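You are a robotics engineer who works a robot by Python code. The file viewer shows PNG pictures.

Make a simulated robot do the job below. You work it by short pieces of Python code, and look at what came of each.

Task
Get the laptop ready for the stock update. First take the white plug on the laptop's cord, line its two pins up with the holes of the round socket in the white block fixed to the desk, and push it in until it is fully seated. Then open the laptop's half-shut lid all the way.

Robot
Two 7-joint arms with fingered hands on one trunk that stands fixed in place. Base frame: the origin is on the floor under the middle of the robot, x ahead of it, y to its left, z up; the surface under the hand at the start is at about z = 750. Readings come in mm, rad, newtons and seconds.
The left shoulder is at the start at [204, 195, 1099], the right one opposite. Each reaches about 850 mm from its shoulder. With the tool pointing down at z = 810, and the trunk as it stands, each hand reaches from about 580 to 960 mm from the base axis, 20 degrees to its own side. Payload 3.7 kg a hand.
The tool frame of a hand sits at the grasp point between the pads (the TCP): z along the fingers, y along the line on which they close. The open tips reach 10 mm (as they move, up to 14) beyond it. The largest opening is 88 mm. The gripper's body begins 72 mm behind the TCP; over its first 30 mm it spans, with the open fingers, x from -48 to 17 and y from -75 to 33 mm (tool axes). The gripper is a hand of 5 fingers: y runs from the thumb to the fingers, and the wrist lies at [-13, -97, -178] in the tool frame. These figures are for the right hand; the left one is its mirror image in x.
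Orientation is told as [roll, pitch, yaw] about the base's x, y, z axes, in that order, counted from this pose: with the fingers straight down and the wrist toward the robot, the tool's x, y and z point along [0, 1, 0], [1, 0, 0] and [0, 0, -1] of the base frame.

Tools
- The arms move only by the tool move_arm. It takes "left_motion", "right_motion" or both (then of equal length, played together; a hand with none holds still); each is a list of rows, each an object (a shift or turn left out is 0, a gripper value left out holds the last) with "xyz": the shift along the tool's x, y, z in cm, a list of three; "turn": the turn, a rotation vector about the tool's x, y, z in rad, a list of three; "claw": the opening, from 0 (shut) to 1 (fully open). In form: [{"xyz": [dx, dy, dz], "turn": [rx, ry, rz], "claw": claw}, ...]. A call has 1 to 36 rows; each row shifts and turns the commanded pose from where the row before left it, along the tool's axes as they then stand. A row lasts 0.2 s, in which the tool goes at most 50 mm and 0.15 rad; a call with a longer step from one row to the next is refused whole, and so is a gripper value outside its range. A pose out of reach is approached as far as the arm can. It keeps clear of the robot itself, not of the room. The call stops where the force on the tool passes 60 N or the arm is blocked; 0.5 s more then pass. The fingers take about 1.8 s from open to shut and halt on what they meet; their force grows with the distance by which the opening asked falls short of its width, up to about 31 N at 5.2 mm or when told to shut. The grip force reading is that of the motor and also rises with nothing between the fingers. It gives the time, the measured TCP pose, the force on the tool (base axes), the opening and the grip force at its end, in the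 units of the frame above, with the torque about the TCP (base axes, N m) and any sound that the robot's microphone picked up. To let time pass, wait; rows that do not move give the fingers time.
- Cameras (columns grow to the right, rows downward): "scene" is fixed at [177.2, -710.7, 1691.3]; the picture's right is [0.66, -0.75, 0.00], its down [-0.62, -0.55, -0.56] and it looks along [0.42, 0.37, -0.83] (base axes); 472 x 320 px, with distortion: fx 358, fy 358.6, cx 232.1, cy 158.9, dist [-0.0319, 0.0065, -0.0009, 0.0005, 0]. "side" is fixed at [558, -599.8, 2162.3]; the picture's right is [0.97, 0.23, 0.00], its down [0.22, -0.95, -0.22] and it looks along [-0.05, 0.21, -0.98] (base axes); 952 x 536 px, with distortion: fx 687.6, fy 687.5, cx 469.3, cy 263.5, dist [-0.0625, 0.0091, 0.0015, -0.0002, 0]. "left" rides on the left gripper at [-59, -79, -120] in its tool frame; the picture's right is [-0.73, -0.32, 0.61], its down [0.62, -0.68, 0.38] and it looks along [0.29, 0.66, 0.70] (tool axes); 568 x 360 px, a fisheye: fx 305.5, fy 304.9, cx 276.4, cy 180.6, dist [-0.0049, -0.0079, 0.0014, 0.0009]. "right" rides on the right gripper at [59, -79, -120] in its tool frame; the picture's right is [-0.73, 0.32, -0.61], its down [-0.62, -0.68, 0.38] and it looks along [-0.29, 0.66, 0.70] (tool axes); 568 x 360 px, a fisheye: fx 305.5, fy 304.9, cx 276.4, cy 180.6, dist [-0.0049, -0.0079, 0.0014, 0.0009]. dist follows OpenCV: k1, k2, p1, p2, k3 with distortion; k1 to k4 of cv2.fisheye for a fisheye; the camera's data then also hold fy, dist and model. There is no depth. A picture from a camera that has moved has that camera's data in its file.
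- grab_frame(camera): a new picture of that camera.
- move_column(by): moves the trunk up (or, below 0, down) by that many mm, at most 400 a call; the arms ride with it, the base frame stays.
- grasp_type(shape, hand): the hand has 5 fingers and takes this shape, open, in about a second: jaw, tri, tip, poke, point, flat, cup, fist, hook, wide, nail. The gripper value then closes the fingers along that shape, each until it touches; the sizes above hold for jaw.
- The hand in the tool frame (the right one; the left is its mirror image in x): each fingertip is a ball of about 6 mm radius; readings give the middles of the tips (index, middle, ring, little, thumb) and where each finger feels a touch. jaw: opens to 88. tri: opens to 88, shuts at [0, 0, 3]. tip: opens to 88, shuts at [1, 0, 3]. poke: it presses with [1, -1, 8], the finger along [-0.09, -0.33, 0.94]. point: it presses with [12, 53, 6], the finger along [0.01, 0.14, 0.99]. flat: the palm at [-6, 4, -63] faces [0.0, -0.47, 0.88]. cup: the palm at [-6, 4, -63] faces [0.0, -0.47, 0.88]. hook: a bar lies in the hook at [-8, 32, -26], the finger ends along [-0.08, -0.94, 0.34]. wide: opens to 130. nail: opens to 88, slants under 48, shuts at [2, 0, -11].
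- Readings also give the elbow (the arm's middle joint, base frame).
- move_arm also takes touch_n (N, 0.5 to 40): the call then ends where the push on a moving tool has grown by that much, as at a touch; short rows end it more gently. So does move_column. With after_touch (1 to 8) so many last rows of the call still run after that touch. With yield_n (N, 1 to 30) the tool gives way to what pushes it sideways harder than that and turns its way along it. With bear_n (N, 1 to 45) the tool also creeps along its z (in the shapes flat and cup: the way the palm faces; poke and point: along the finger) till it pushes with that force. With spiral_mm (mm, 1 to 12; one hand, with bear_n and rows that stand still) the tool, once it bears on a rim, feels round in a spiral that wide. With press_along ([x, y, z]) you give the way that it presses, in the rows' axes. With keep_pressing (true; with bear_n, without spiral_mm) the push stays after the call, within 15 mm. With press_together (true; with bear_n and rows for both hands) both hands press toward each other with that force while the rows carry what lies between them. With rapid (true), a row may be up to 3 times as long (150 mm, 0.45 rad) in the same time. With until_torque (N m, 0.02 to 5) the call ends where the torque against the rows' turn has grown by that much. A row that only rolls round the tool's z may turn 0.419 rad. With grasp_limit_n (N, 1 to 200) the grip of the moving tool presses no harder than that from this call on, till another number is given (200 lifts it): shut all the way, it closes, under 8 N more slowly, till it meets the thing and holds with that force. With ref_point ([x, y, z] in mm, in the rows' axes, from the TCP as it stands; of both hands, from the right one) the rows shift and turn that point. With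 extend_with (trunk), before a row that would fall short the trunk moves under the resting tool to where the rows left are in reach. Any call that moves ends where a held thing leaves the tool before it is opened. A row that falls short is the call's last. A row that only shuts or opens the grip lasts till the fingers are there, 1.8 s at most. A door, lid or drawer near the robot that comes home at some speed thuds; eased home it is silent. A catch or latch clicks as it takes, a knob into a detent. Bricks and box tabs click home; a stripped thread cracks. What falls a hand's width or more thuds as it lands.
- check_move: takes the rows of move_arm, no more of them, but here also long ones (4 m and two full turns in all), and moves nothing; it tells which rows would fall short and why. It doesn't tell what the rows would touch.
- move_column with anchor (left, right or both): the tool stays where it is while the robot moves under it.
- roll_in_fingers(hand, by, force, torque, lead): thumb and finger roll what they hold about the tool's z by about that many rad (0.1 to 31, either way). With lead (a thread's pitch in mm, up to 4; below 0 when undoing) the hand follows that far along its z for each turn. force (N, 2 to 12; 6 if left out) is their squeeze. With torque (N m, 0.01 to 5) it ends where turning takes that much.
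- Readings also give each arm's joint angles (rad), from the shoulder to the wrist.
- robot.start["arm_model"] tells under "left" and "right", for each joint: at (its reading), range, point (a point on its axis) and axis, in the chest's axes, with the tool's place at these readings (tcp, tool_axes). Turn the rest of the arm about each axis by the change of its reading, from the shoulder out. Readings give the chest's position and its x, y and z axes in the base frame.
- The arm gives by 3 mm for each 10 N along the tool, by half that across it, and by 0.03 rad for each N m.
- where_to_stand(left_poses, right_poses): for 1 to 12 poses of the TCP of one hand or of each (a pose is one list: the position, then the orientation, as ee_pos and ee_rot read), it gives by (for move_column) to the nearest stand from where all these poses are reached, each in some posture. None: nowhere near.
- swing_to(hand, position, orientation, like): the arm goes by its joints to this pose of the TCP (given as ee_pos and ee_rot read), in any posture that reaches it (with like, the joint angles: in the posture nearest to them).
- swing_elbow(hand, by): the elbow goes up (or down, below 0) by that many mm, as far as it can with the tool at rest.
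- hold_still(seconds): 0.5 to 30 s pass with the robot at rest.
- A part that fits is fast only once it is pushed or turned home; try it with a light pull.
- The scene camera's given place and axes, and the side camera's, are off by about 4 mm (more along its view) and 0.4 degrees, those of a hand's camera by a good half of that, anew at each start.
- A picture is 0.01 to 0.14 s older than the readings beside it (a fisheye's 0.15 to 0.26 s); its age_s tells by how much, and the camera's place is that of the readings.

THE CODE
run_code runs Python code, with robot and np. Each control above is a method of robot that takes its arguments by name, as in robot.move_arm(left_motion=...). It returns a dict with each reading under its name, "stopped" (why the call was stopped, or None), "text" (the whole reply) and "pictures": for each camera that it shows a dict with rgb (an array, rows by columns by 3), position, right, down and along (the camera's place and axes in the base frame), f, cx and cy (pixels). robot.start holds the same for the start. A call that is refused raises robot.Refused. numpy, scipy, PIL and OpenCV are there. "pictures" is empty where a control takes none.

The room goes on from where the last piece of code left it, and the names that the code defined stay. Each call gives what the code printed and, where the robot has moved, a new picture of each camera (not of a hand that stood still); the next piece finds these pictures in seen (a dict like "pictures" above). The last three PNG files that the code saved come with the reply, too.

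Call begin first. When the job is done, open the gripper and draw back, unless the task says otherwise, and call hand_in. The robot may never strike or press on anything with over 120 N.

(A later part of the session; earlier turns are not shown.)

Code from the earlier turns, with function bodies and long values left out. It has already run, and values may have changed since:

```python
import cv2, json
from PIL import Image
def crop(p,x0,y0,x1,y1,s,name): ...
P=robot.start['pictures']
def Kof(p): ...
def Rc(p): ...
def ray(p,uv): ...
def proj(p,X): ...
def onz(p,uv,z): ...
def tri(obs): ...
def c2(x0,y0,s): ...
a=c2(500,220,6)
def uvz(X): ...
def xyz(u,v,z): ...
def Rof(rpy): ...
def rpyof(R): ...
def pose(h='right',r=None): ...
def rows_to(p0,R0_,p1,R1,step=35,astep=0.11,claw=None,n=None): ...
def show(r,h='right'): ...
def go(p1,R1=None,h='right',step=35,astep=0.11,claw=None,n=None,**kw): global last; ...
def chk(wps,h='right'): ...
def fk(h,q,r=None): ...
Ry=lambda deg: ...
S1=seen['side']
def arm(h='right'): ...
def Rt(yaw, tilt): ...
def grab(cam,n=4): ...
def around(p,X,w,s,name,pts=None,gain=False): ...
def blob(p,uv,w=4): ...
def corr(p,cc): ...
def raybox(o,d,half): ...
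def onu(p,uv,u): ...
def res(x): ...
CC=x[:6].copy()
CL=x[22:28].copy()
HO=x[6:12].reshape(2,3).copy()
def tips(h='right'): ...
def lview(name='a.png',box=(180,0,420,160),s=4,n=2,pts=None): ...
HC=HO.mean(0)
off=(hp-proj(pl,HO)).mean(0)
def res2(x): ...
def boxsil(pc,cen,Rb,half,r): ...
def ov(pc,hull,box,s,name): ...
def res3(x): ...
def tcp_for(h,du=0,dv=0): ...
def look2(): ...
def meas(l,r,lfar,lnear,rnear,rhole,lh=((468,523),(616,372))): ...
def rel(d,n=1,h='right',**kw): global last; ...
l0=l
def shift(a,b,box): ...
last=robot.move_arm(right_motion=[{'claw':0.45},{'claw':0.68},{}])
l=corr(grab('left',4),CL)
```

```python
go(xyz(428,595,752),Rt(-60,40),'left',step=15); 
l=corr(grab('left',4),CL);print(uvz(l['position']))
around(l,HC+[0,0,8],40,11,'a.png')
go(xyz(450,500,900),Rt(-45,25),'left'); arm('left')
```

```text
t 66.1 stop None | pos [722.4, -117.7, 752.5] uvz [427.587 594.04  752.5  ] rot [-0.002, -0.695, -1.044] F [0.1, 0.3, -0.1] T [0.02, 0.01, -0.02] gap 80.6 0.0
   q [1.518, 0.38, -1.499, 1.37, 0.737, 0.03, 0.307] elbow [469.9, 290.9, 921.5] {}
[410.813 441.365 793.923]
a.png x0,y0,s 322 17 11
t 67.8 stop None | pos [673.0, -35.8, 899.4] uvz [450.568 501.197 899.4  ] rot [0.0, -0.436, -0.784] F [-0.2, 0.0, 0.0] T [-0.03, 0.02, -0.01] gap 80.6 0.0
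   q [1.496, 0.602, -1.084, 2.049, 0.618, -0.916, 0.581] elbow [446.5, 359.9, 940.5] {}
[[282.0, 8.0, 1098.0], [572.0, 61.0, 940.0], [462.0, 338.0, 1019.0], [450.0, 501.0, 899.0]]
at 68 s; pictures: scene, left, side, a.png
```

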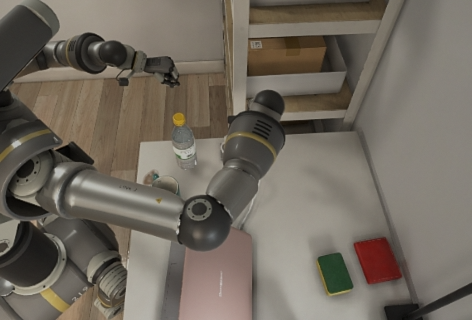

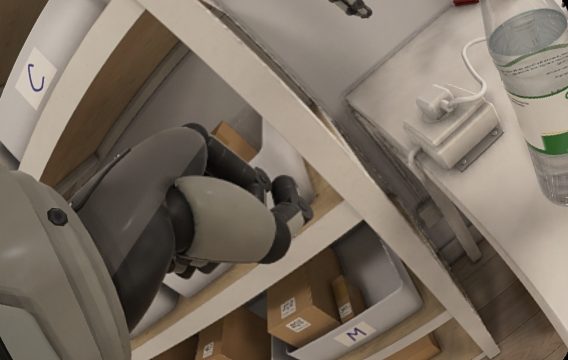

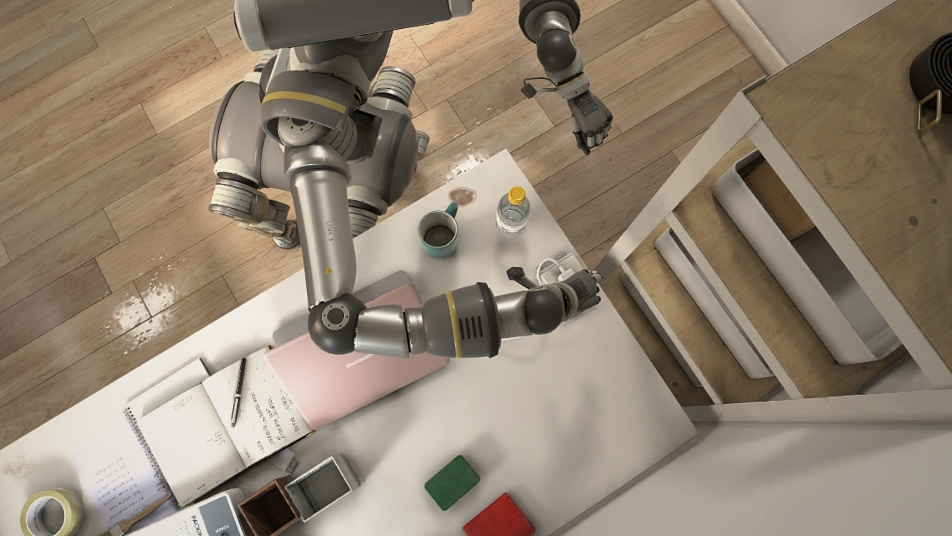

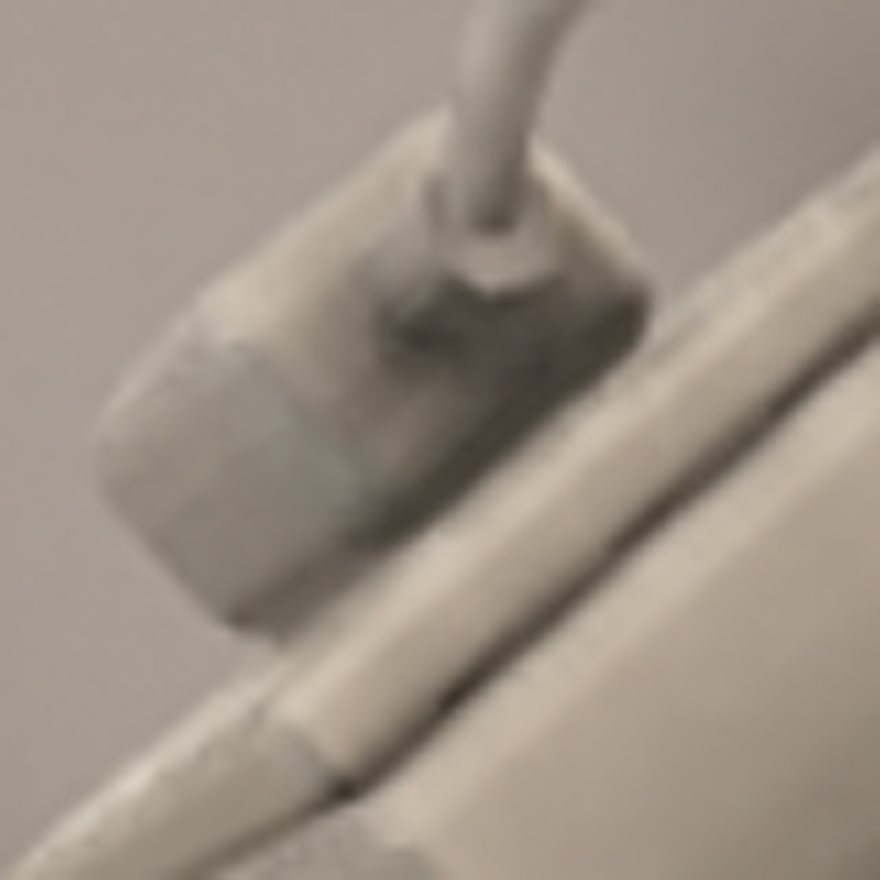

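```python
chk([(xyz(200,700,1080),Ry(10)),(xyz(120,620,1080),Ry(-45)),(xyz(100,600,1080),Ry(-70))])
go(xyz(200,700,1080),Ry(10)); arm()
go(xyz(120,620,1080),Ry(-45)); arm()
R1=corr(grab('right',3),CC);SD=grab('side',2);SC=grab('scene',2)
```

```text
right hand would fall short: row 3 (row 3: joint 1, 6 at its end (1 is at the shoulder); short by 22.0 mm and 0.297 rad; another posture of the arm reaches the last pose; with extend_with the robot looks for a place from which the rows are in reach)
right fingertips at the last pose, as now bent (base frame): [[514.0, -383.0, 1077.0], [500.0, -388.0, 1078.0], [473.0, -353.0, 1128.0], [464.0, -355.0, 1133.0], [482.0, -317.0, 1079.0]]
t 69.8 stop None | pos [636.6, -351.9, 1081.3] uvz [ 201.313  698.975 1081.3  ] rot [-0.008, -0.002, 0.169] F [-0.7, 0.4, 0.6] T [0.01, -0.03, -0.02] gap 58.9 0.0
   q [2.684, 1.367, -1.688, 1.92, 1.567, -1.337, 0.403] elbow [292.0, -514.5, 1144.5] {}
[[7.0, 283.0, 1095.0], [-159.0, 569.0, 1143.0], [115.0, 651.0, 1258.0], [200.0, 698.0, 1080.0]]
t 71.9 stop None | pos [521.4, -354.2, 1079.9] uvz [ 118.228  619.143 1079.9  ] rot [-0.005, 0.0, -0.786] F [-0.8, 0.0, 0.3] T [-0.01, 0.02, -0.02] gap 58.9 0.1
   q [2.74, 1.424, -1.581, 2.344, 1.375, -1.984, 1.527] elbow [270.2, -520.3, 1140.6] {}
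[[8.0, 283.0, 1096.0], [-176.0, 558.0, 1141.0], [107.0, 521.0, 1259.0], [118.0, 618.0, 1081.0]]
at 72 s; pictures: scene, right, side
```

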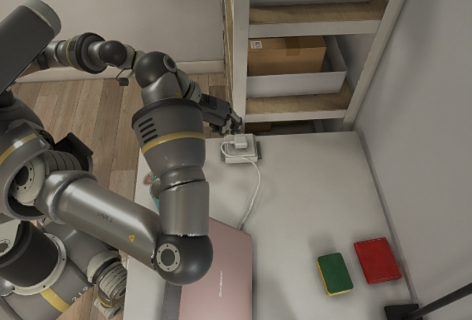

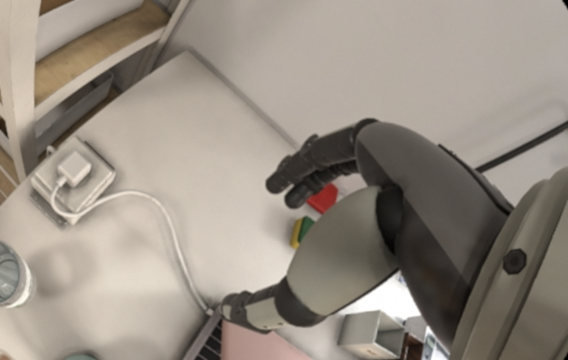

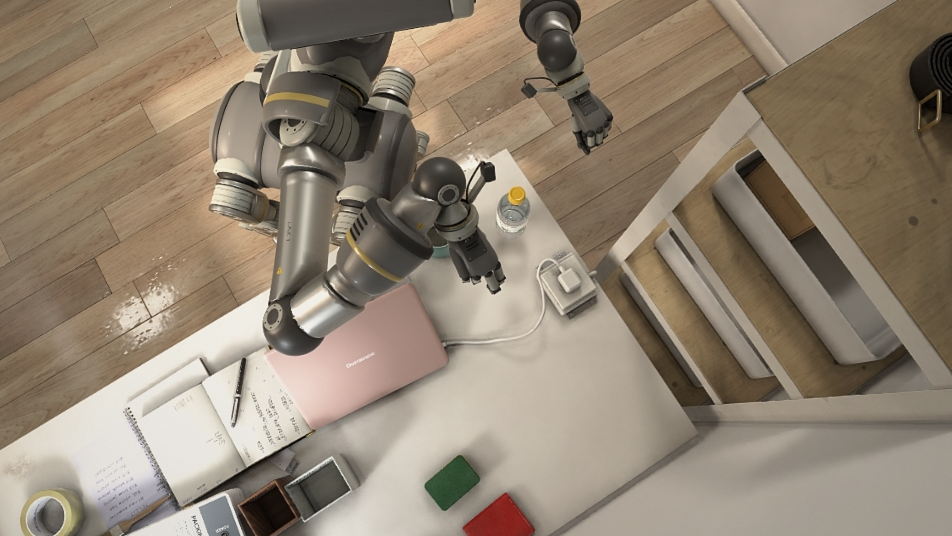

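```python
crop(S1,250,255,470,445,5,'a.png')
crop(P['scene'],155,195,275,320,7,'b.png')
crop(P['right'],35,240,235,360,5,'c.png')
print('side off',np.array([a(436,355),a(389,383)])-proj(P['side'],HO))
print('scene holes',proj(P['scene'],HO),c2(200,0,4)(163,566),c2(200,0,4)(164,586))
```

```text
side off [[-0.89   1.382]
 [-0.93   1.15 ]]
scene holes [[239.701 140.139]
 [240.149 145.053]] (240.375, 141.125) (240.625, 146.125)
at 72 s; pictures: a.png, b.png, c.png
```

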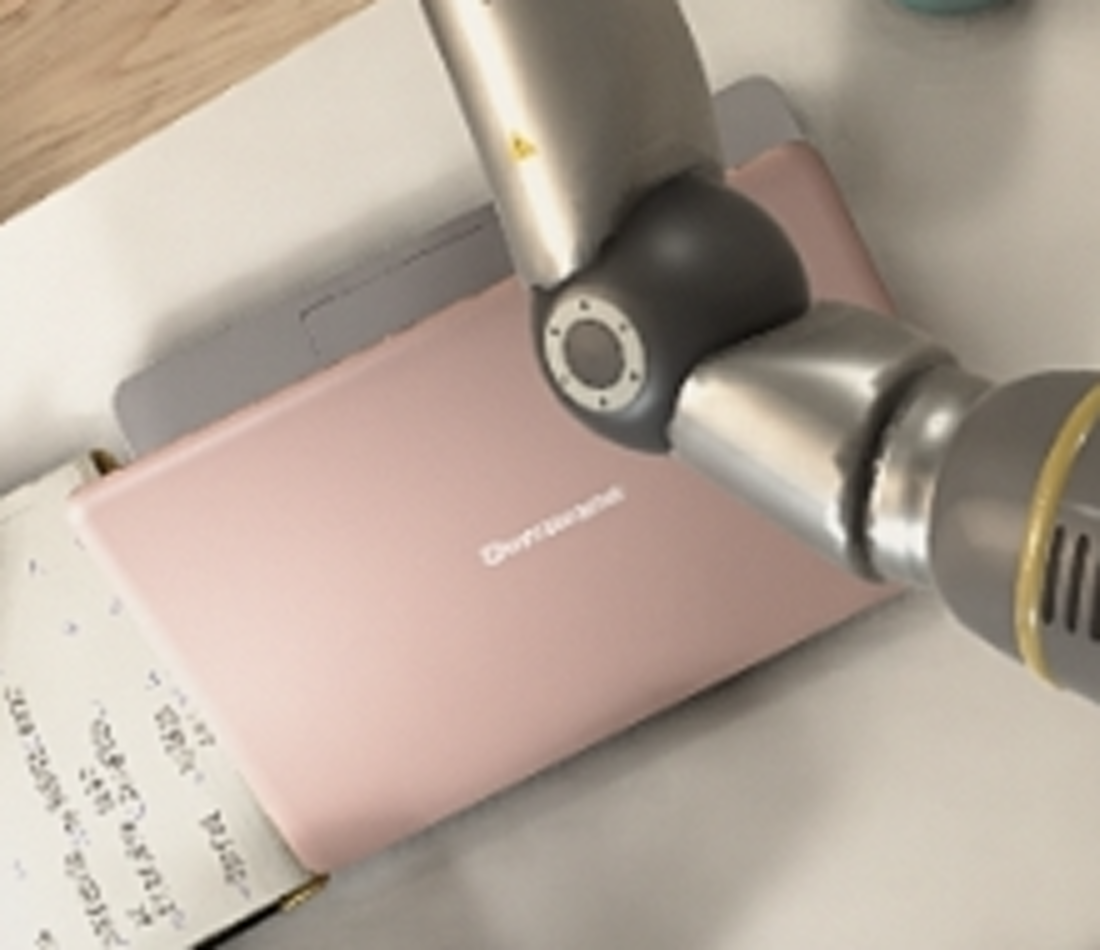

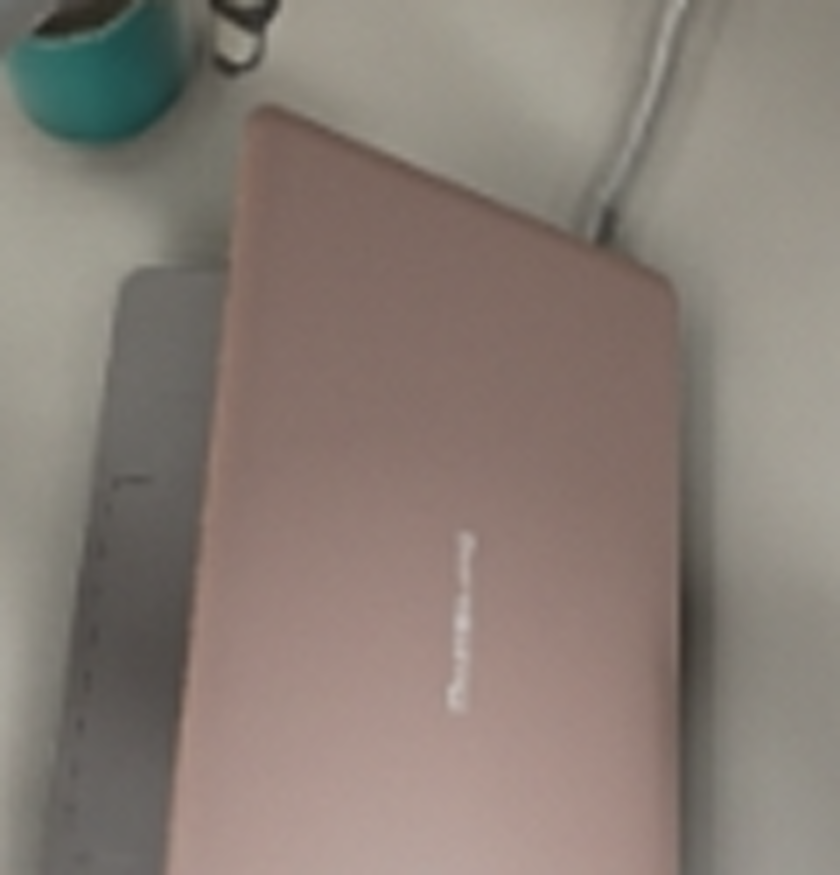

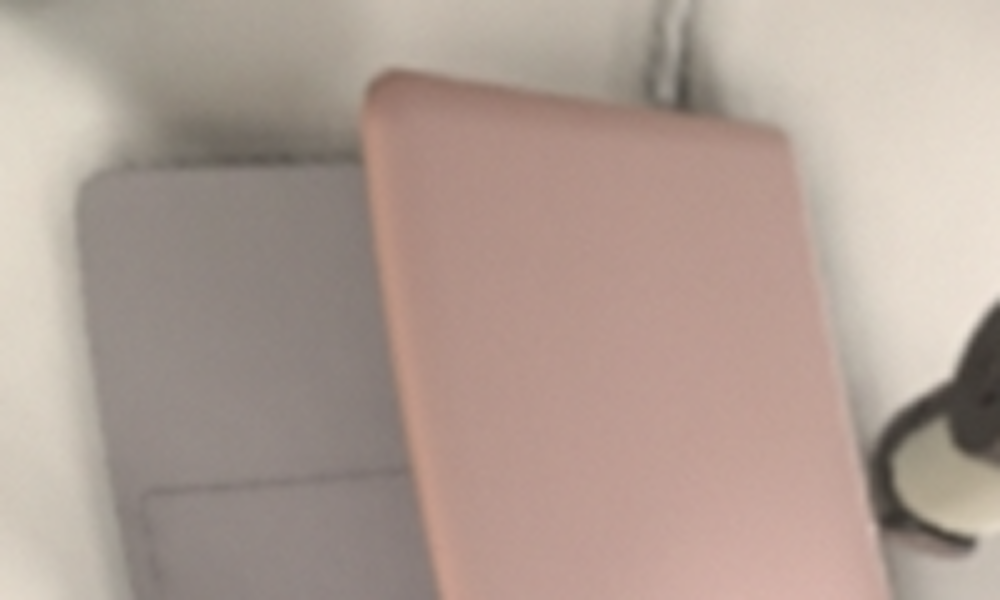

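```python
oS=np.array([-0.9,1.25]);oC=np.array([0.6,1.0])
fs=lambda u,v:np.array(c2(250,255,5)(u,v))-oS
fs0=lambda u,v:np.array(c2(220,220,4)(u,v))-oS
fc=lambda u,v:np.array(c2(155,195,7)(u,v))-oC
fr=c2(35,240,5);Pr=corr(P['right'],CC)
TR,e=tri([(S1,fs(807,132)),(P['scene'],fc(249,93)),(Pr,fr(358,63))]);print('lid top corner',uvz(TR),e)
HR,e=tri([(S1,fs0(922,572)),(P['scene'],fc(678,279)),(Pr,fr(788,130))]);print('lid hinge corner',uvz(HR),e)
BR,e=tri([(S1,fs(770,65)),(P['scene'],fc(121,265)),(Pr,fr(72,168))]);print('base corner',uvz(BR),e)
TL=onz(S1,fs(58,500),TR[2]);HL=onz(S1,fs(315,882),HR[2]);BL=onz(S1,fs(105,388),BR[2])
print(uvz(TL),uvz(HL),uvz(BL))
for A,B in((TR,TL),(HR,HL),(BR,BL)): print(np.linalg.norm(A-B),np.degrees(np.arctan2((A-B)[1],(A-B)[0])))
print('lid len',np.linalg.norm(TR-HR),'ang',np.degrees(np.arcsin((TR-HR)[2]/np.linalg.norm(TR-HR))),'base len',np.linalg.norm(BR-HR))
```

```text
lid top corner [ 13.528 548.057 911.431] [0.3, 0.4, 0.5]
lid hinge corner [ -1.244 701.886 758.364] [0.7, 0.8, 1.4]
base corner [ 20.164 481.188 753.046] [0.4, 0.3, 0.6]
[-288.927  520.975  911.431] [-305.289  673.107  758.364] [-283.133  452.896  753.046]
303.66489230017356 39.88341832038788
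305.40396149481643 39.592857994753814
304.614045555908 39.670824649472195
lid len 217.51180954776407 ang 44.72633395274031 base len 221.7976974288337
at 72 s; pictures: none, as the robot has not moved
```

```python
ya=np.radians(39.7);A_=np.array([np.cos(ya),np.sin(ya),0]);B_=np.array([np.sin(ya),-np.cos(ya),0]);Z_=np.array([0,0,1.])
HM=(HR+HL)/2-2*B_+2*Z_
def dl(th): t=np.radians(th);return -np.cos(t)*B_+np.sin(t)*Z_
def nl(th): t=np.radians(th);return -np.sin(t)*B_-np.cos(t)*Z_
def tipat(th,rho=203,gap=9,a=0): return HM+rho*dl(th)+gap*nl(th)+a*A_
TIP=np.array([12,52,0.])
def tcp(th,R,**k): return tipat(th,**k)-R@TIP
print(np.linalg.norm((TR+TL)/2-HM))
for yaw,tilt in ((-50.3,45),(-50.3,35),(-30,45),(-15,50),(-70,45)):
    R=Rt(yaw,tilt)
    ps=[list(tcp(45,R,rho=245,gap=30))+list(rpyof(R))]+[list(tcp(th,R))+list(rpyof(R)) for th in (45,60,75,90,105,120,135,150)]
    ps=[[float(x) for x in q] for q in ps]
    r=robot.where_to_stand(right_poses=ps);print(yaw,tilt,r['text'])
print(last['text'])
```

```text
214.13966971636995
-50.3 45 by: 100.0
-50.3 35 by: 200.0
-30 45 by: 0.0
-15 50 by: -100.0
-70 45 by: 100.0
t: 71.9
left_ee_pos: [673.1, -35.6, 899.9]
left_ee_rot: [-0.001, -0.435, -0.782]
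left_ft_force: [-0.6, -0.2, 0.1]
left_wrist_torque: [0.01, -0.02, -0.03]
left_finger_gap: 80.6
left_finger_force: 0.1
left_shape: fist
left_fingertips: [[-5.8, -5.1, -50.1], [7.5, -5.2, -48.1], [20.8, -7.8, -53.4], [31.3, -8.0, -56.6], [-16.2, 15.5, -15.5]]
left_joint angles: [1.508, 0.604, -1.082, 2.059, 0.62, -0.922, 0.585]
left_elbow: [449.3, 365.4, 940.9]
right_ee_pos: [521.4, -354.2, 1079.9]
right_ee_rot: [-0.005, 0.0, -0.786]
right_ft_force: [-0.8, 0.0, 0.3]
right_wrist_torque: [-0.01, 0.02, -0.02]
right_finger_gap: 58.9
right_finger_force: 0.1
right_shape: tri
right_fingertips: [[6.9, 36.2, 3.7], [-7.3, 36.2, 2.9], [-21.2, -5.7, -47.1], [-29.6, -7.7, -52.3], [0.1, -36.8, 2.2]]
right_joint angles: [2.74, 1.424, -1.581, 2.344, 1.375, -1.984, 1.527]
right_elbow: [270.2, -520.3, 1140.6]
right joints allow a turn about the tool's z of: [0.175, -3.142]
trunk travel left (down, up): [-124.0, 291.0]
chest position: [189.1, 0.6, 1106.8]
chest axes: [[0.8464, 0.0, -0.5325], [0.0, 1.0, -0.0001], [0.5325, 0.0001, 0.8464]]
at 72 s; pictures: scene, side
```

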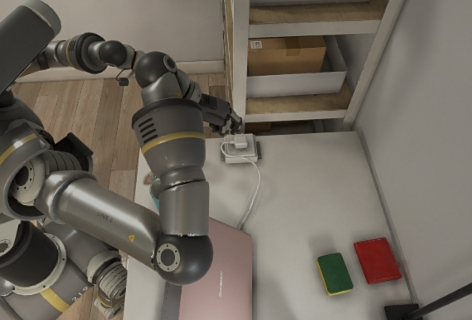

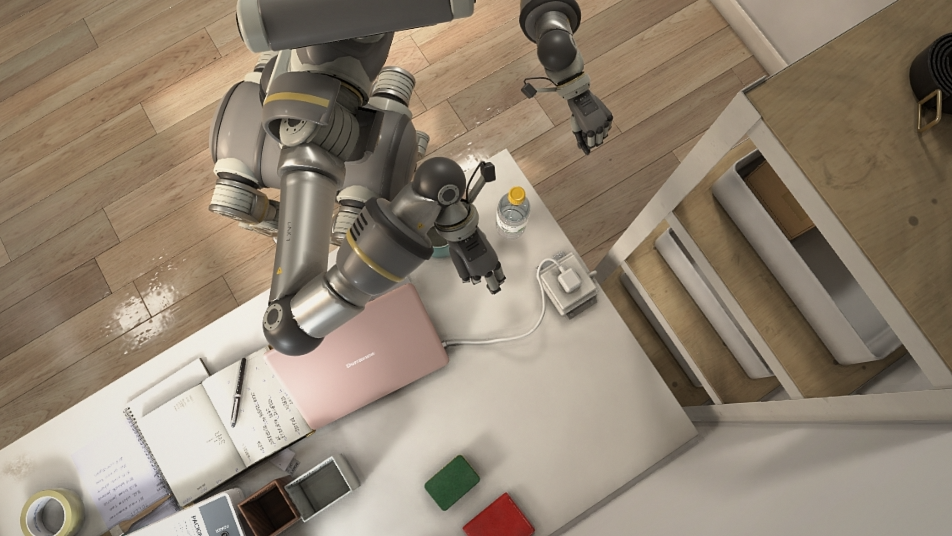

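```python
last=robot.move_column(by=200);print(last['text']);arm();arm('left')
last=robot.grasp_type(shape='point',hand='right');print(last['right_fingertips'])
```

```text
t: 74.9
left_ee_pos: [672.5, -35.4, 1095.8]
left_ee_rot: [-0.003, -0.435, -0.787]
left_ft_force: [1.3, -0.1, 1.2]
left_wrist_torque: [0.0, 0.01, 0.01]
left_finger_gap: 80.6
left_finger_force: 0.1
left_shape: fist
left_fingertips: [[-5.8, -5.1, -50.1], [7.5, -5.2, -48.1], [20.8, -7.8, -53.4], [31.3, -8.0, -56.6], [-16.2, 15.5, -15.5]]
left_joint angles: [1.047, 0.361, -0.956, 1.415, 0.948, -0.75, 0.035]
left_elbow: [340.1, 288.3, 1154.4]
right_ee_pos: [523.2, -352.7, 1279.7]
right_ee_rot: [0.002, 0.008, -0.786]
right_ft_force: [0.0, 0.0, -0.5]
right_wrist_torque: [0.01, -0.04, 0.01]
right_finger_gap: 58.9
right_finger_force: 0.1
right_shape: tri
right_fingertips: [[6.9, 36.2, 3.7], [-7.3, 36.2, 2.9], [-21.2, -5.7, -47.1], [-29.6, -7.7, -52.3], [0.1, -36.8, 2.2]]
right_joint angles: [1.499, 1.059, -0.97, 1.88, 0.974, -1.995, 1.29]
right_elbow: [245.4, -470.8, 1307.4]
trunk travel left (down, up): [-324.0, 91.0]
chest position: [39.7, -0.2, 1308.1]
chest axes: [[0.9995, 0.0, -0.031], [0.0, 1.0, 0.0001], [0.031, -0.0001, 0.9995]]
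[[-96.0, 180.0, 1307.0], [-161.0, 508.0, 1305.0], [107.0, 524.0, 1456.0], [120.0, 620.0, 1278.0]]
[[180.0, -96.0, 1307.0], [446.0, 36.0, 1154.0], [463.0, 338.0, 1217.0], [450.0, 501.0, 1096.0]]
[[12.2, 55.8, -2.3], [-8.8, -7.3, -43.2], [-21.5, -9.1, -47.7], [-31.6, -8.7, -49.1], [16.3, 27.0, -21.6]]
at 76 s; pictures: scene, right, left, side
```

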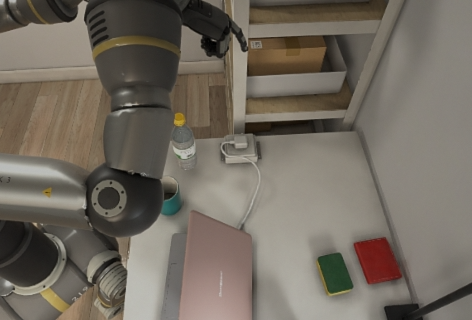

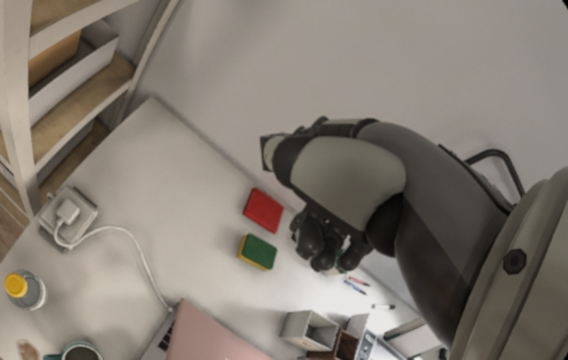

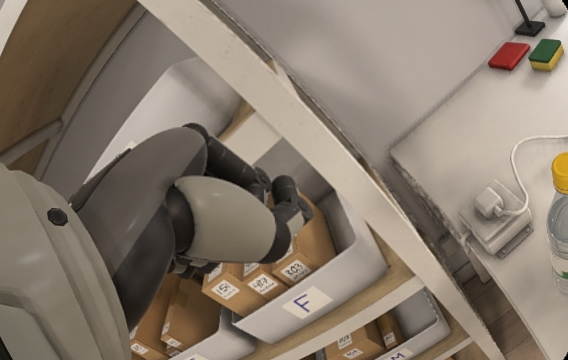

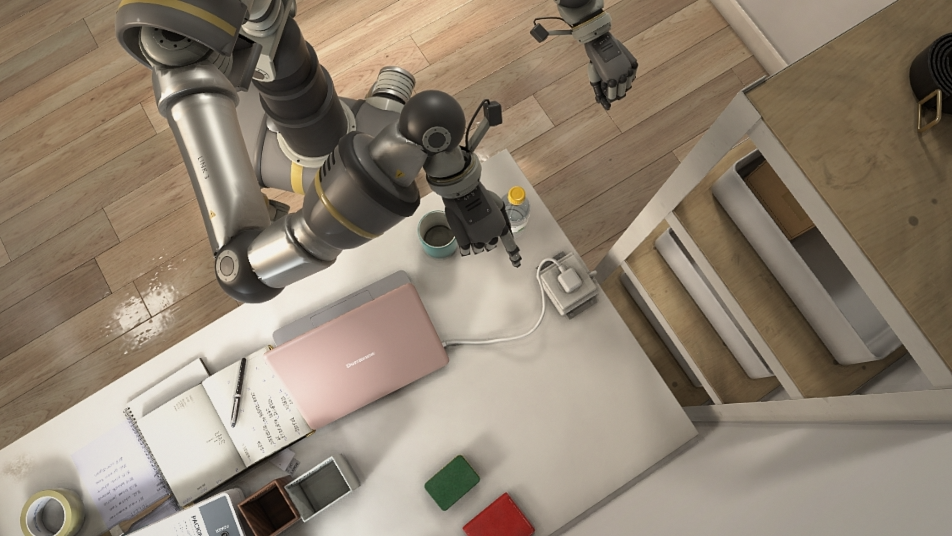

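```python
TIP=np.array([12.2,55.8,-2.3])
RL=Rt(-50.3,45)
wps=[(xyz(-30,520,1150),Rt(-48,30)),(tcp(45,RL,rho=330,gap=60),RL),(tcp(45,RL,rho=250,gap=30),RL),(tcp(45,RL,gap=30),RL)]+[(tcp(th,RL),RL) for th in range(45,151,10)]
print([uvz(w[0]).round().tolist() for w in wps])
chk(wps)
```

```text
[[-30.0, 520.0, 1150.0], [-136.0, 372.0, 910.0], [-143.0, 450.0, 875.0], [-147.0, 483.0, 842.0], [-148.0, 497.0, 856.0], [-150.0, 523.0, 880.0], [-153.0, 553.0, 899.0], [-156.0, 586.0, 913.0], [-159.0, 620.0, 921.0], [-163.0, 655.0, 922.0], [-166.0, 690.0, 918.0], [-169.0, 724.0, 907.0], [-172.0, 755.0, 891.0], [-174.0, 783.0, 869.0], [-177.0, 807.0, 843.0]]
right hand would fall short: row 1, 2, 3, 4, 5, 6, 7, 8, 9 (row 1: joint 4 at its end (1 is at the shoulder); short by 82.0 mm and 0.192 rad; another posture of the arm reaches the last pose; with extend_with the robot looks for a place from which the rows are in reach)
right fingertips at the last pose, as now bent (base frame): [[481.0, -718.0, 886.0], [418.0, -674.0, 871.0], [405.0, -679.0, 873.0], [396.0, -685.0, 874.0], [462.0, -690.0, 878.0]]
at 76 s; pictures: scene, side
```

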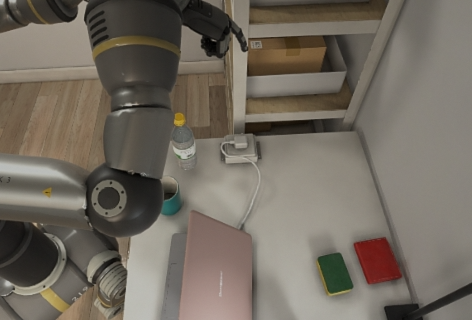

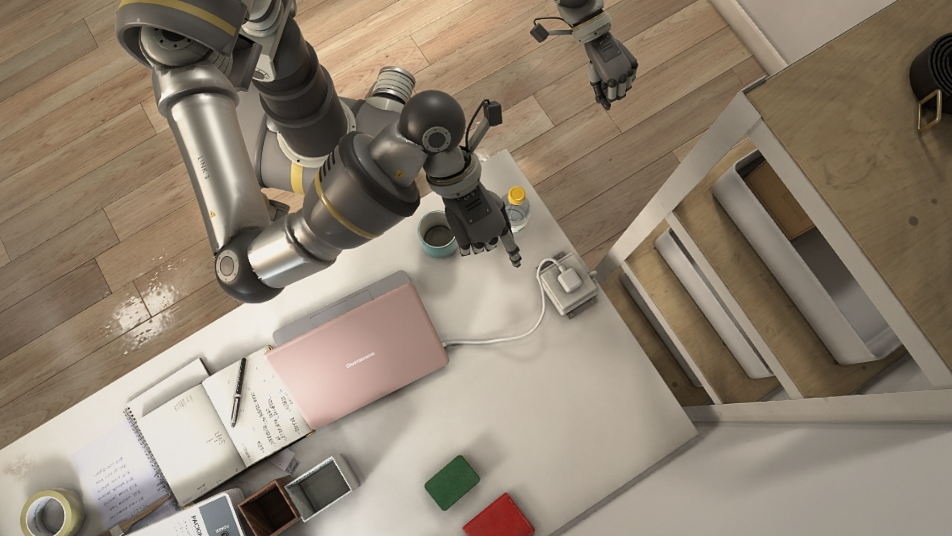

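```python
pre=[(xyz(100,600,1080),Rt(-45,30)),(xyz(-60,530,985),RL),(xyz(-140,430,900),RL)]
wps=pre+[(tcp(45,RL,rho=250,gap=30),RL),(tcp(45,RL,gap=30),RL)]+[(tcp(th,RL),RL) for th in range(45,151,10)]
chk(wps)
```

```text
every row is in reach
right fingertips at the last pose, as now bent (base frame): [[481.0, -718.0, 886.0], [418.0, -674.0, 871.0], [405.0, -679.0, 873.0], [396.0, -685.0, 874.0], [462.0, -690.0, 878.0]]
at 76 s; pictures: scene, side
```

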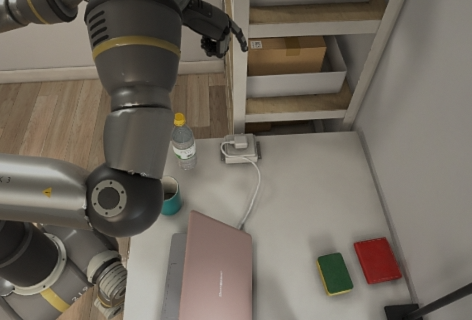

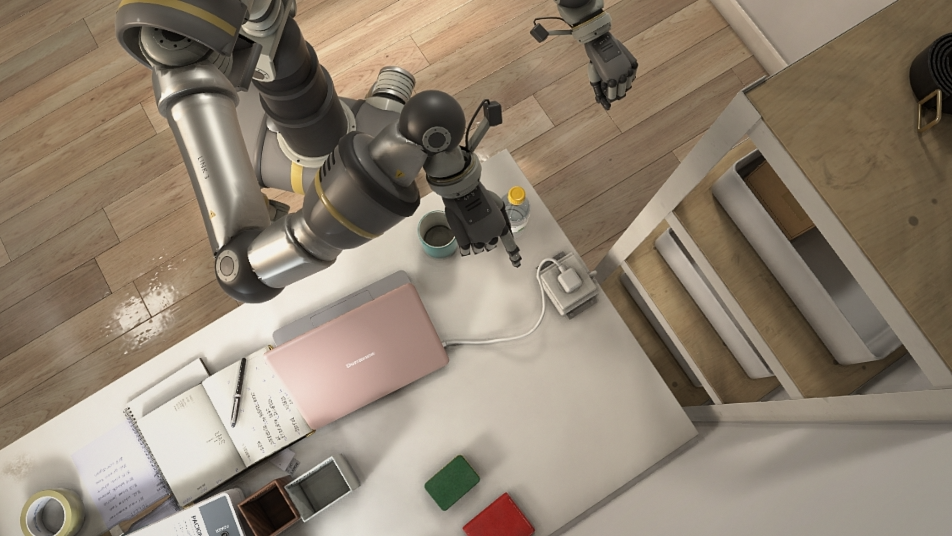

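```python
go(*pre[0]);arm()
go(*pre[1],step=25);arm()
R2=corr(grab('right',3),CC)
```

```text
t 78.8 stop None | pos [496.7, -354.7, 1080.3] uvz [ 100.409  602.031 1080.3  ] rot [-0.002, -0.525, -0.784] F [0.0, 0.5, -0.7] T [0.06, 0.0, -0.02] gap 0.0 0.0
   q [1.042, 1.183, -1.37, 2.241, 0.079, -1.77, 1.789] elbow [193.6, -493.6, 1230.3] {}
[[-96.0, 180.0, 1310.0], [-212.0, 484.0, 1233.0], [88.0, 429.0, 1186.0], [101.0, 602.0, 1081.0]]
t 81.0 stop None | pos [331.6, -417.7, 984.2] uvz [-60.882 529.835 984.2  ] rot [-0.001, -0.786, -0.874] F [0.2, 0.7, 0.2] T [0.0, 0.0, 0.01] gap 0.0 0.1
   q [0.644, 1.353, -1.716, 2.327, -0.553, -1.988, 2.253] elbow [113.3, -514.0, 1223.5] {}
[[-96.0, 179.0, 1307.0], [-283.0, 443.0, 1222.0], [-56.0, 334.0, 1043.0], [-61.0, 529.0, 985.0]]
at 81 s; pictures: scene, right, side
```

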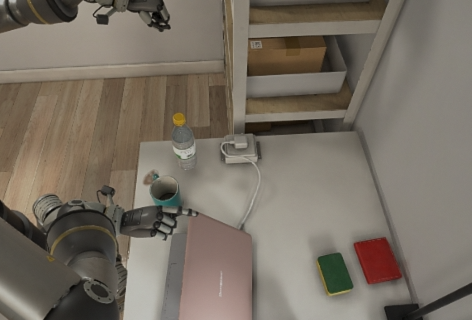

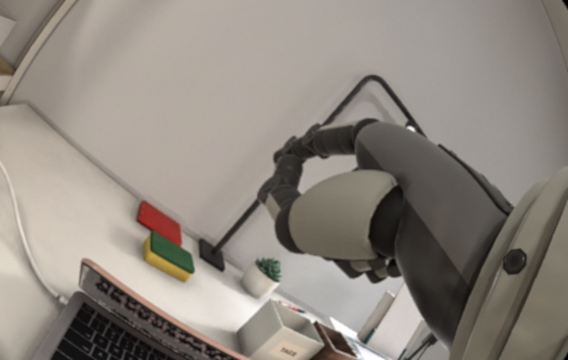

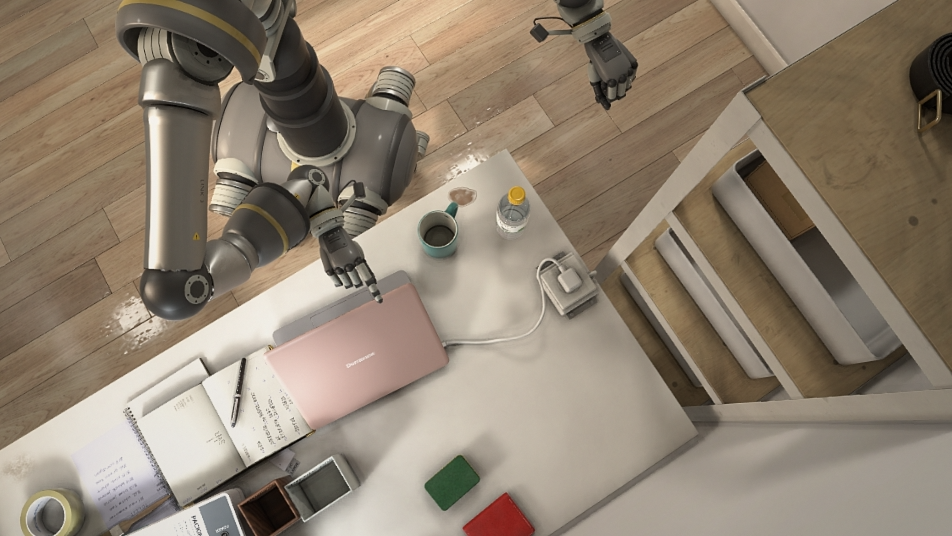

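```python
print(last['right_fingertips'],last['right_shape'])
go(*pre[2],step=25);arm()
print(last['right_fingertips'],[uvz(t) for t in tips()])
R3=corr(grab('right',3),CC)
def lidpts(th,rho=214,n=9): return [HM+rho*dl(th)+a*A_ for a in np.linspace(-152,152,n)]
def mark(p,pts,name,s=2):
    im=cv2.resize(p['rgb'],None,fx=s,fy=s,interpolation=cv2.INTER_CUBIC)
    for q in proj(p,pts): cv2.circle(im,(int((q[0]+.5)*s),int((q[1]+.5)*s)),2,(0,255,0),-1)
    Image.fromarray(im).save(name)
mark(R3,lidpts(45)+lidpts(45,0)+[tips()[0]],'a.png')
```

```text
[[12.5, 53.1, 0.7], [-8.4, -6.3, -48.1], [-21.3, -7.7, -51.8], [-31.5, -8.5, -55.8], [14.4, 26.2, -22.5]] point
t 82.8 stop None | pos [204.9, -402.5, 900.1] uvz [-139.724  429.497  900.1  ] rot [0.001, -0.786, -0.874] F [-0.5, 0.2, -1.1] T [0.0, -0.02, 0.0] gap 0.0 0.0
   q [-0.298, 1.175, -1.147, 2.157, -0.955, -2.009, 2.353] elbow [23.2, -492.0, 1157.1] {}
[[-96.0, 180.0, 1307.0], [-333.0, 362.0, 1158.0], [-135.0, 235.0, 958.0], [-139.0, 430.0, 901.0]]
[[12.5, 53.1, 0.7], [-8.4, -6.3, -48.1], [-21.3, -7.7, -51.8], [-31.5, -8.5, -55.8], [14.4, 26.2, -22.5]] [array([-130.636,  468.465,  937.184]), array([-144.734,  390.422,  929.628]), array([-157.269,  385.696,  931.243]), array([-167.133,  381.418,  933.497]), array([-125.632,  433.344,  934.548])]
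at 83 s; pictures: scene, right, side, a.png
```

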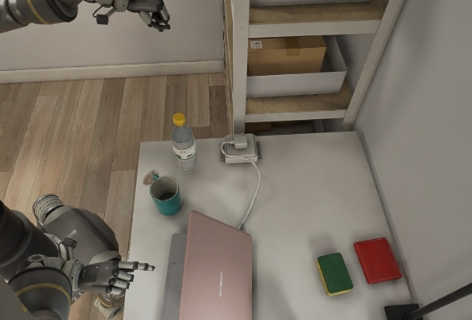

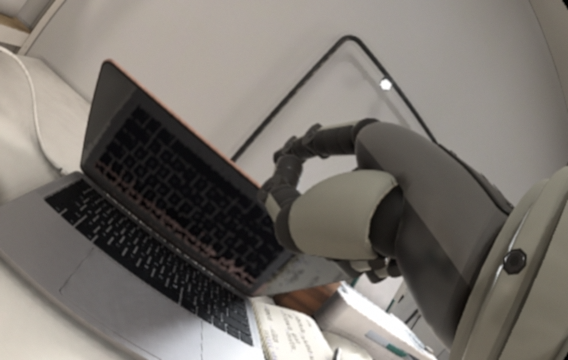

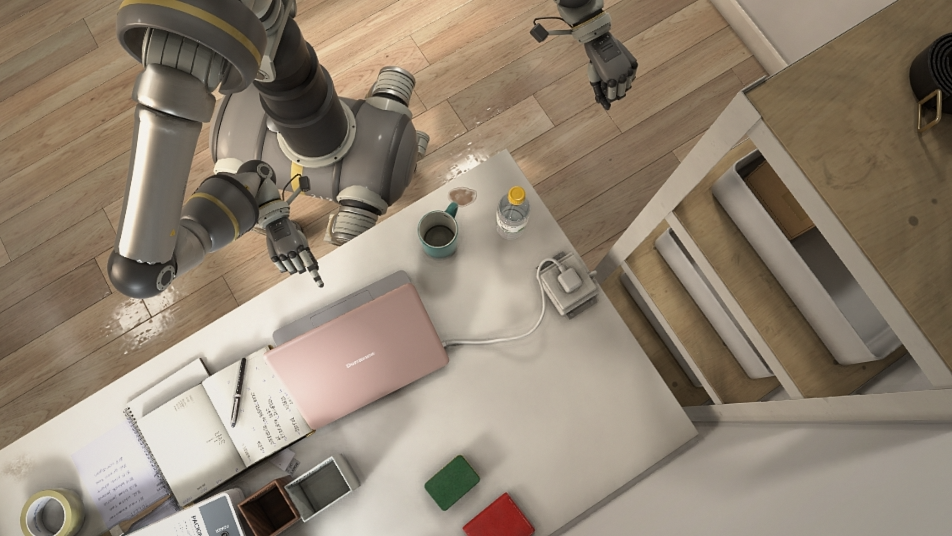

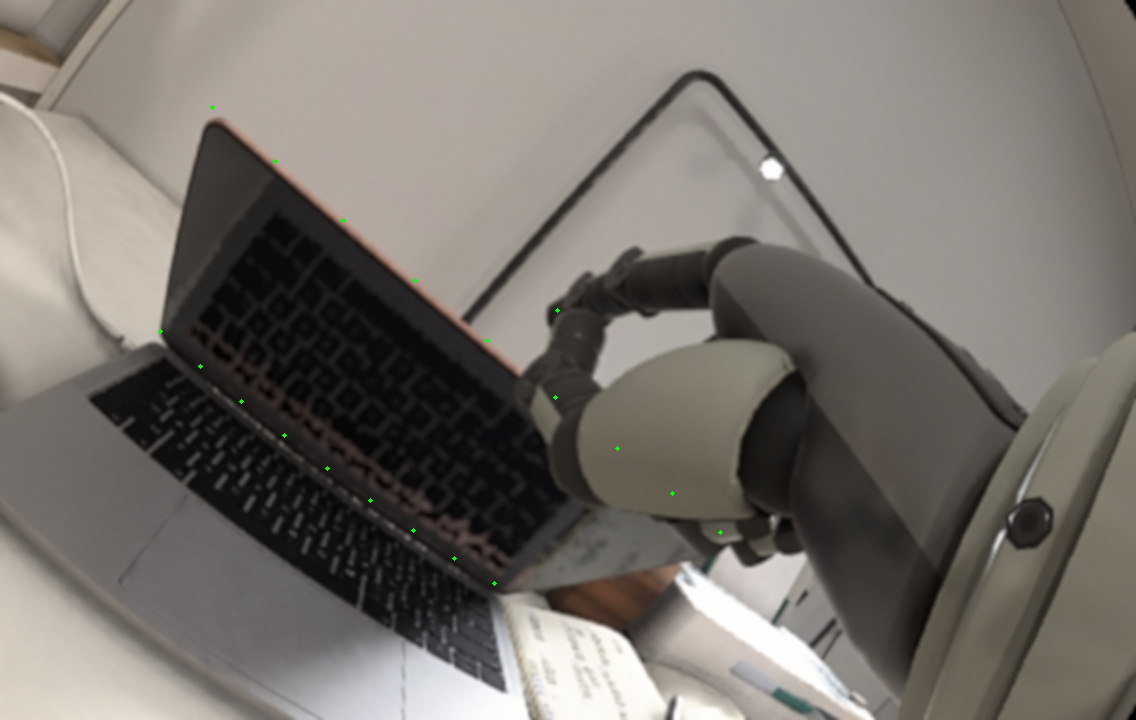

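```python
TIP=np.array([12.5,53.1,0.7])
def state():
    t=tips()[0]-HM;rho=np.hypot(t@B_,t@Z_);th=np.degrees(np.arctan2(t@Z_,-t@B_))
    F=np.array(last.get('right_mean force',last['right_ft_force']));tl=th+np.degrees(9/rho)
    print('tip a %.1f rho %.1f th %.1f lid~%.1f | F push %.2f radial %.2f axial %.2f'%(t@A_,rho,th,tl,F@nl(tl),F@dl(tl),F@A_),'tip',last['right_fingertips'][0],last.get('right_touch'))
go(tcp(45,RL,rho=250,gap=30),RL,step=15)
go(tcp(45,RL,rho=202,gap=28),RL,step=10,touch_n=3);arm()
last=robot.hold_still(seconds=0.6);state()
go(tcp(45,RL,rho=202,gap=4),RL,step=3,touch_n=2)
last=robot.hold_still(seconds=0.6);state()
mark(corr(grab('right',2),CC),lidpts(45)+lidpts(45,0)+[tips()[0]],'a.png')
```

```text
t 84.1 stop None | pos [218.2, -420.0, 879.8] uvz [-142.694  451.276  879.8  ] rot [0.002, -0.784, -0.885] F [-0.4, 0.0, -0.3] T [-0.02, -0.01, 0.02] gap 0.0 0.0
   q [-0.391, 1.133, -0.984, 2.058, -0.948, -1.89, 2.367] elbow [6.5, -483.3, 1154.3] {}
t 86.4 stop None | pos [236.8, -445.5, 846.3] uvz [-147.573  482.459  846.3  ] rot [0.002, -0.784, -0.885] F [0.2, 0.3, -0.7] T [-0.01, 0.01, 0.0] gap 0.0 0.0
   q [-0.38, 1.087, -0.915, 1.906, -0.927, -1.759, 2.41] elbow [6.8, -479.4, 1139.4] {}
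[[-96.0, 180.0, 1307.0], [-335.0, 343.0, 1139.0], [-143.0, 288.0, 904.0], [-149.0, 482.0, 846.0]]
tip a -1.2 rho 205.6 th 36.8 lid~39.3 | F push -0.12 radial -0.16 axial -0.24 tip [12.5, 53.1, 0.7] None
t 89.6 stop stopped in row 9 (right hand): the force on the tool changed by as much as was asked; the commanded pose now lies on the row's line, as far along as the tool got | pos [249.5, -459.8, 862.4] uvz [-148.705  501.551  862.4  ] rot [0.002, -0.786, -0.873] F [-0.2, 0.9, -1.1] T [0.03, 0.01, -0.01] gap 80.4 0.0
   q [-0.382, 1.15, -0.887, 1.946, -0.888, -1.737, 2.41] elbow [14.7, -486.1, 1155.5] {'right_touch': [[9.2, 57.3, -2.2], None, None, None, None]}
tip a -0.1 rho 201.9 th 43.3 lid~45.8 | F push 2.21 radial -0.71 axial 0.46 tip [12.2, 52.2, 0.0] [[8.8, 58.4, -1.8], None, None, None, None]
at 90 s; pictures: scene, right, side, a.png
```

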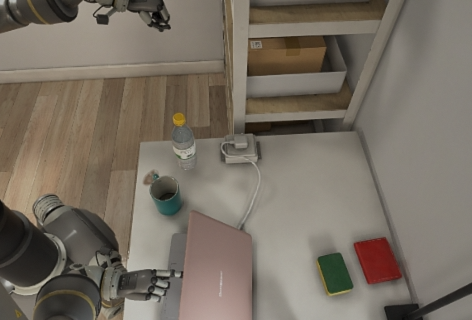

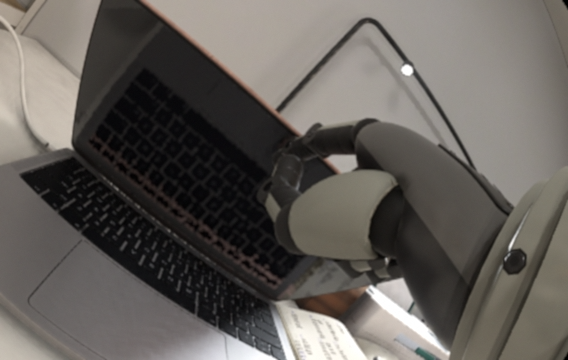

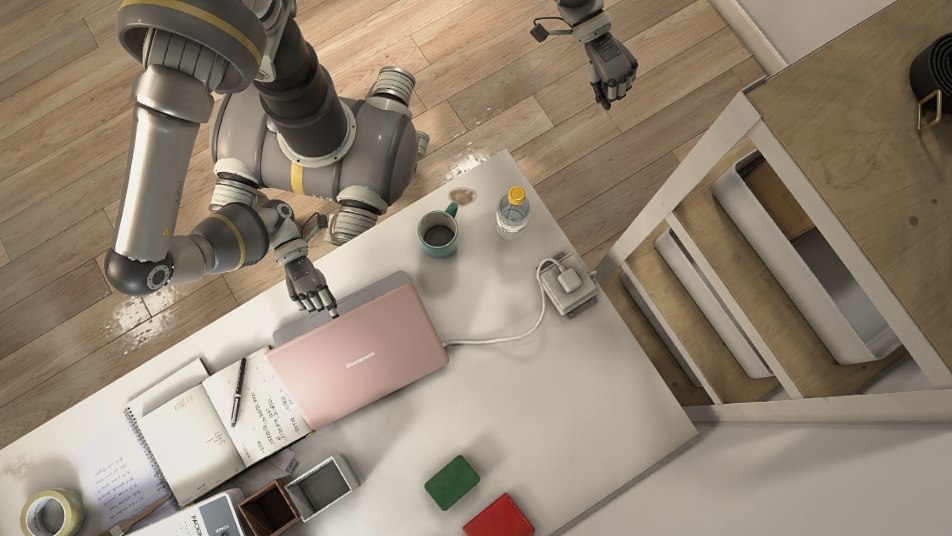

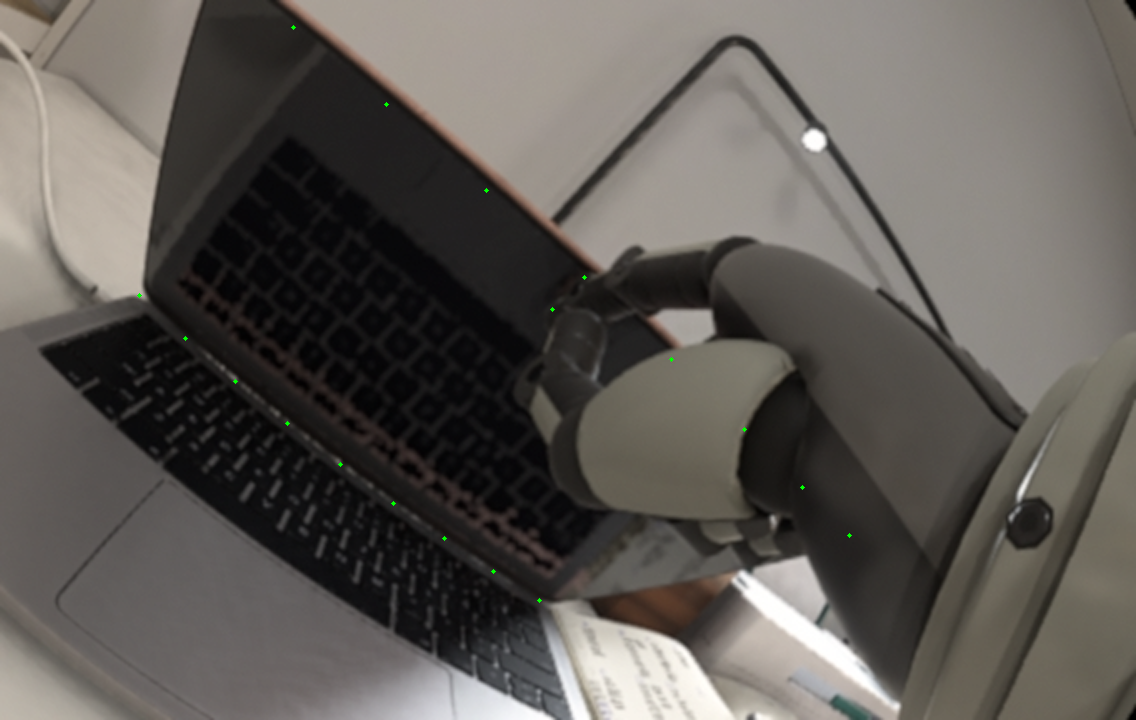

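```python
def arc(th0,th1,dth=2.0,rho=202,**kw):
    global last
    p0,Ra=pose();rows=[]
    n=max(1,int(np.ceil(abs(th1-th0)/dth)))
    for th in np.linspace(th0,th1,n+1)[1:]:
        p1=tcp(th,RL,rho=rho);rows+=rows_to(p0,Ra,p1,RL,n=1);p0,Ra=p1,RL
    last=robot.move_arm(right_motion=rows,**kw);show(last);print([l for l in last['text'].split('\n') if 'heard' in l])
    last=robot.hold_still(seconds=0.6);state();arm()
basepts=[BR,BL,HR,HL]
arc(46,65,touch_n=6)
mark(corr(grab('right',2),CC),lidpts(65)+lidpts(45,0)+basepts,'a.png')
```

```text
t 93.3 stop None | pos [281.6, -498.8, 902.2] uvz [-153.584  551.826  902.2  ] rot [-0.001, -0.791, -0.876] F [-1.6, 0.7, -2.0] T [0.0, 0.01, 0.01] gap 0.0 0.0
   q [-0.384, 1.312, -0.806, 2.012, -0.756, -1.686, 2.429] elbow [36.2, -512.1, 1203.1] {'right_touch': [[8.3, 59.6, 4.5], None, None, None, None]}
[]
tip a -1.3 rho 203.7 th 62.1 lid~64.6 | F push 2.96 radial -0.90 axial -0.52 tip [11.4, 53.5, 0.1] [[8.4, 60.7, 4.1], None, None, None, None]
[[-96.0, 180.0, 1307.0], [-337.0, 387.0, 1202.0], [-148.0, 358.0, 959.0], [-154.0, 553.0, 903.0]]
at 94 s; pictures: scene, right, side, a.png
```

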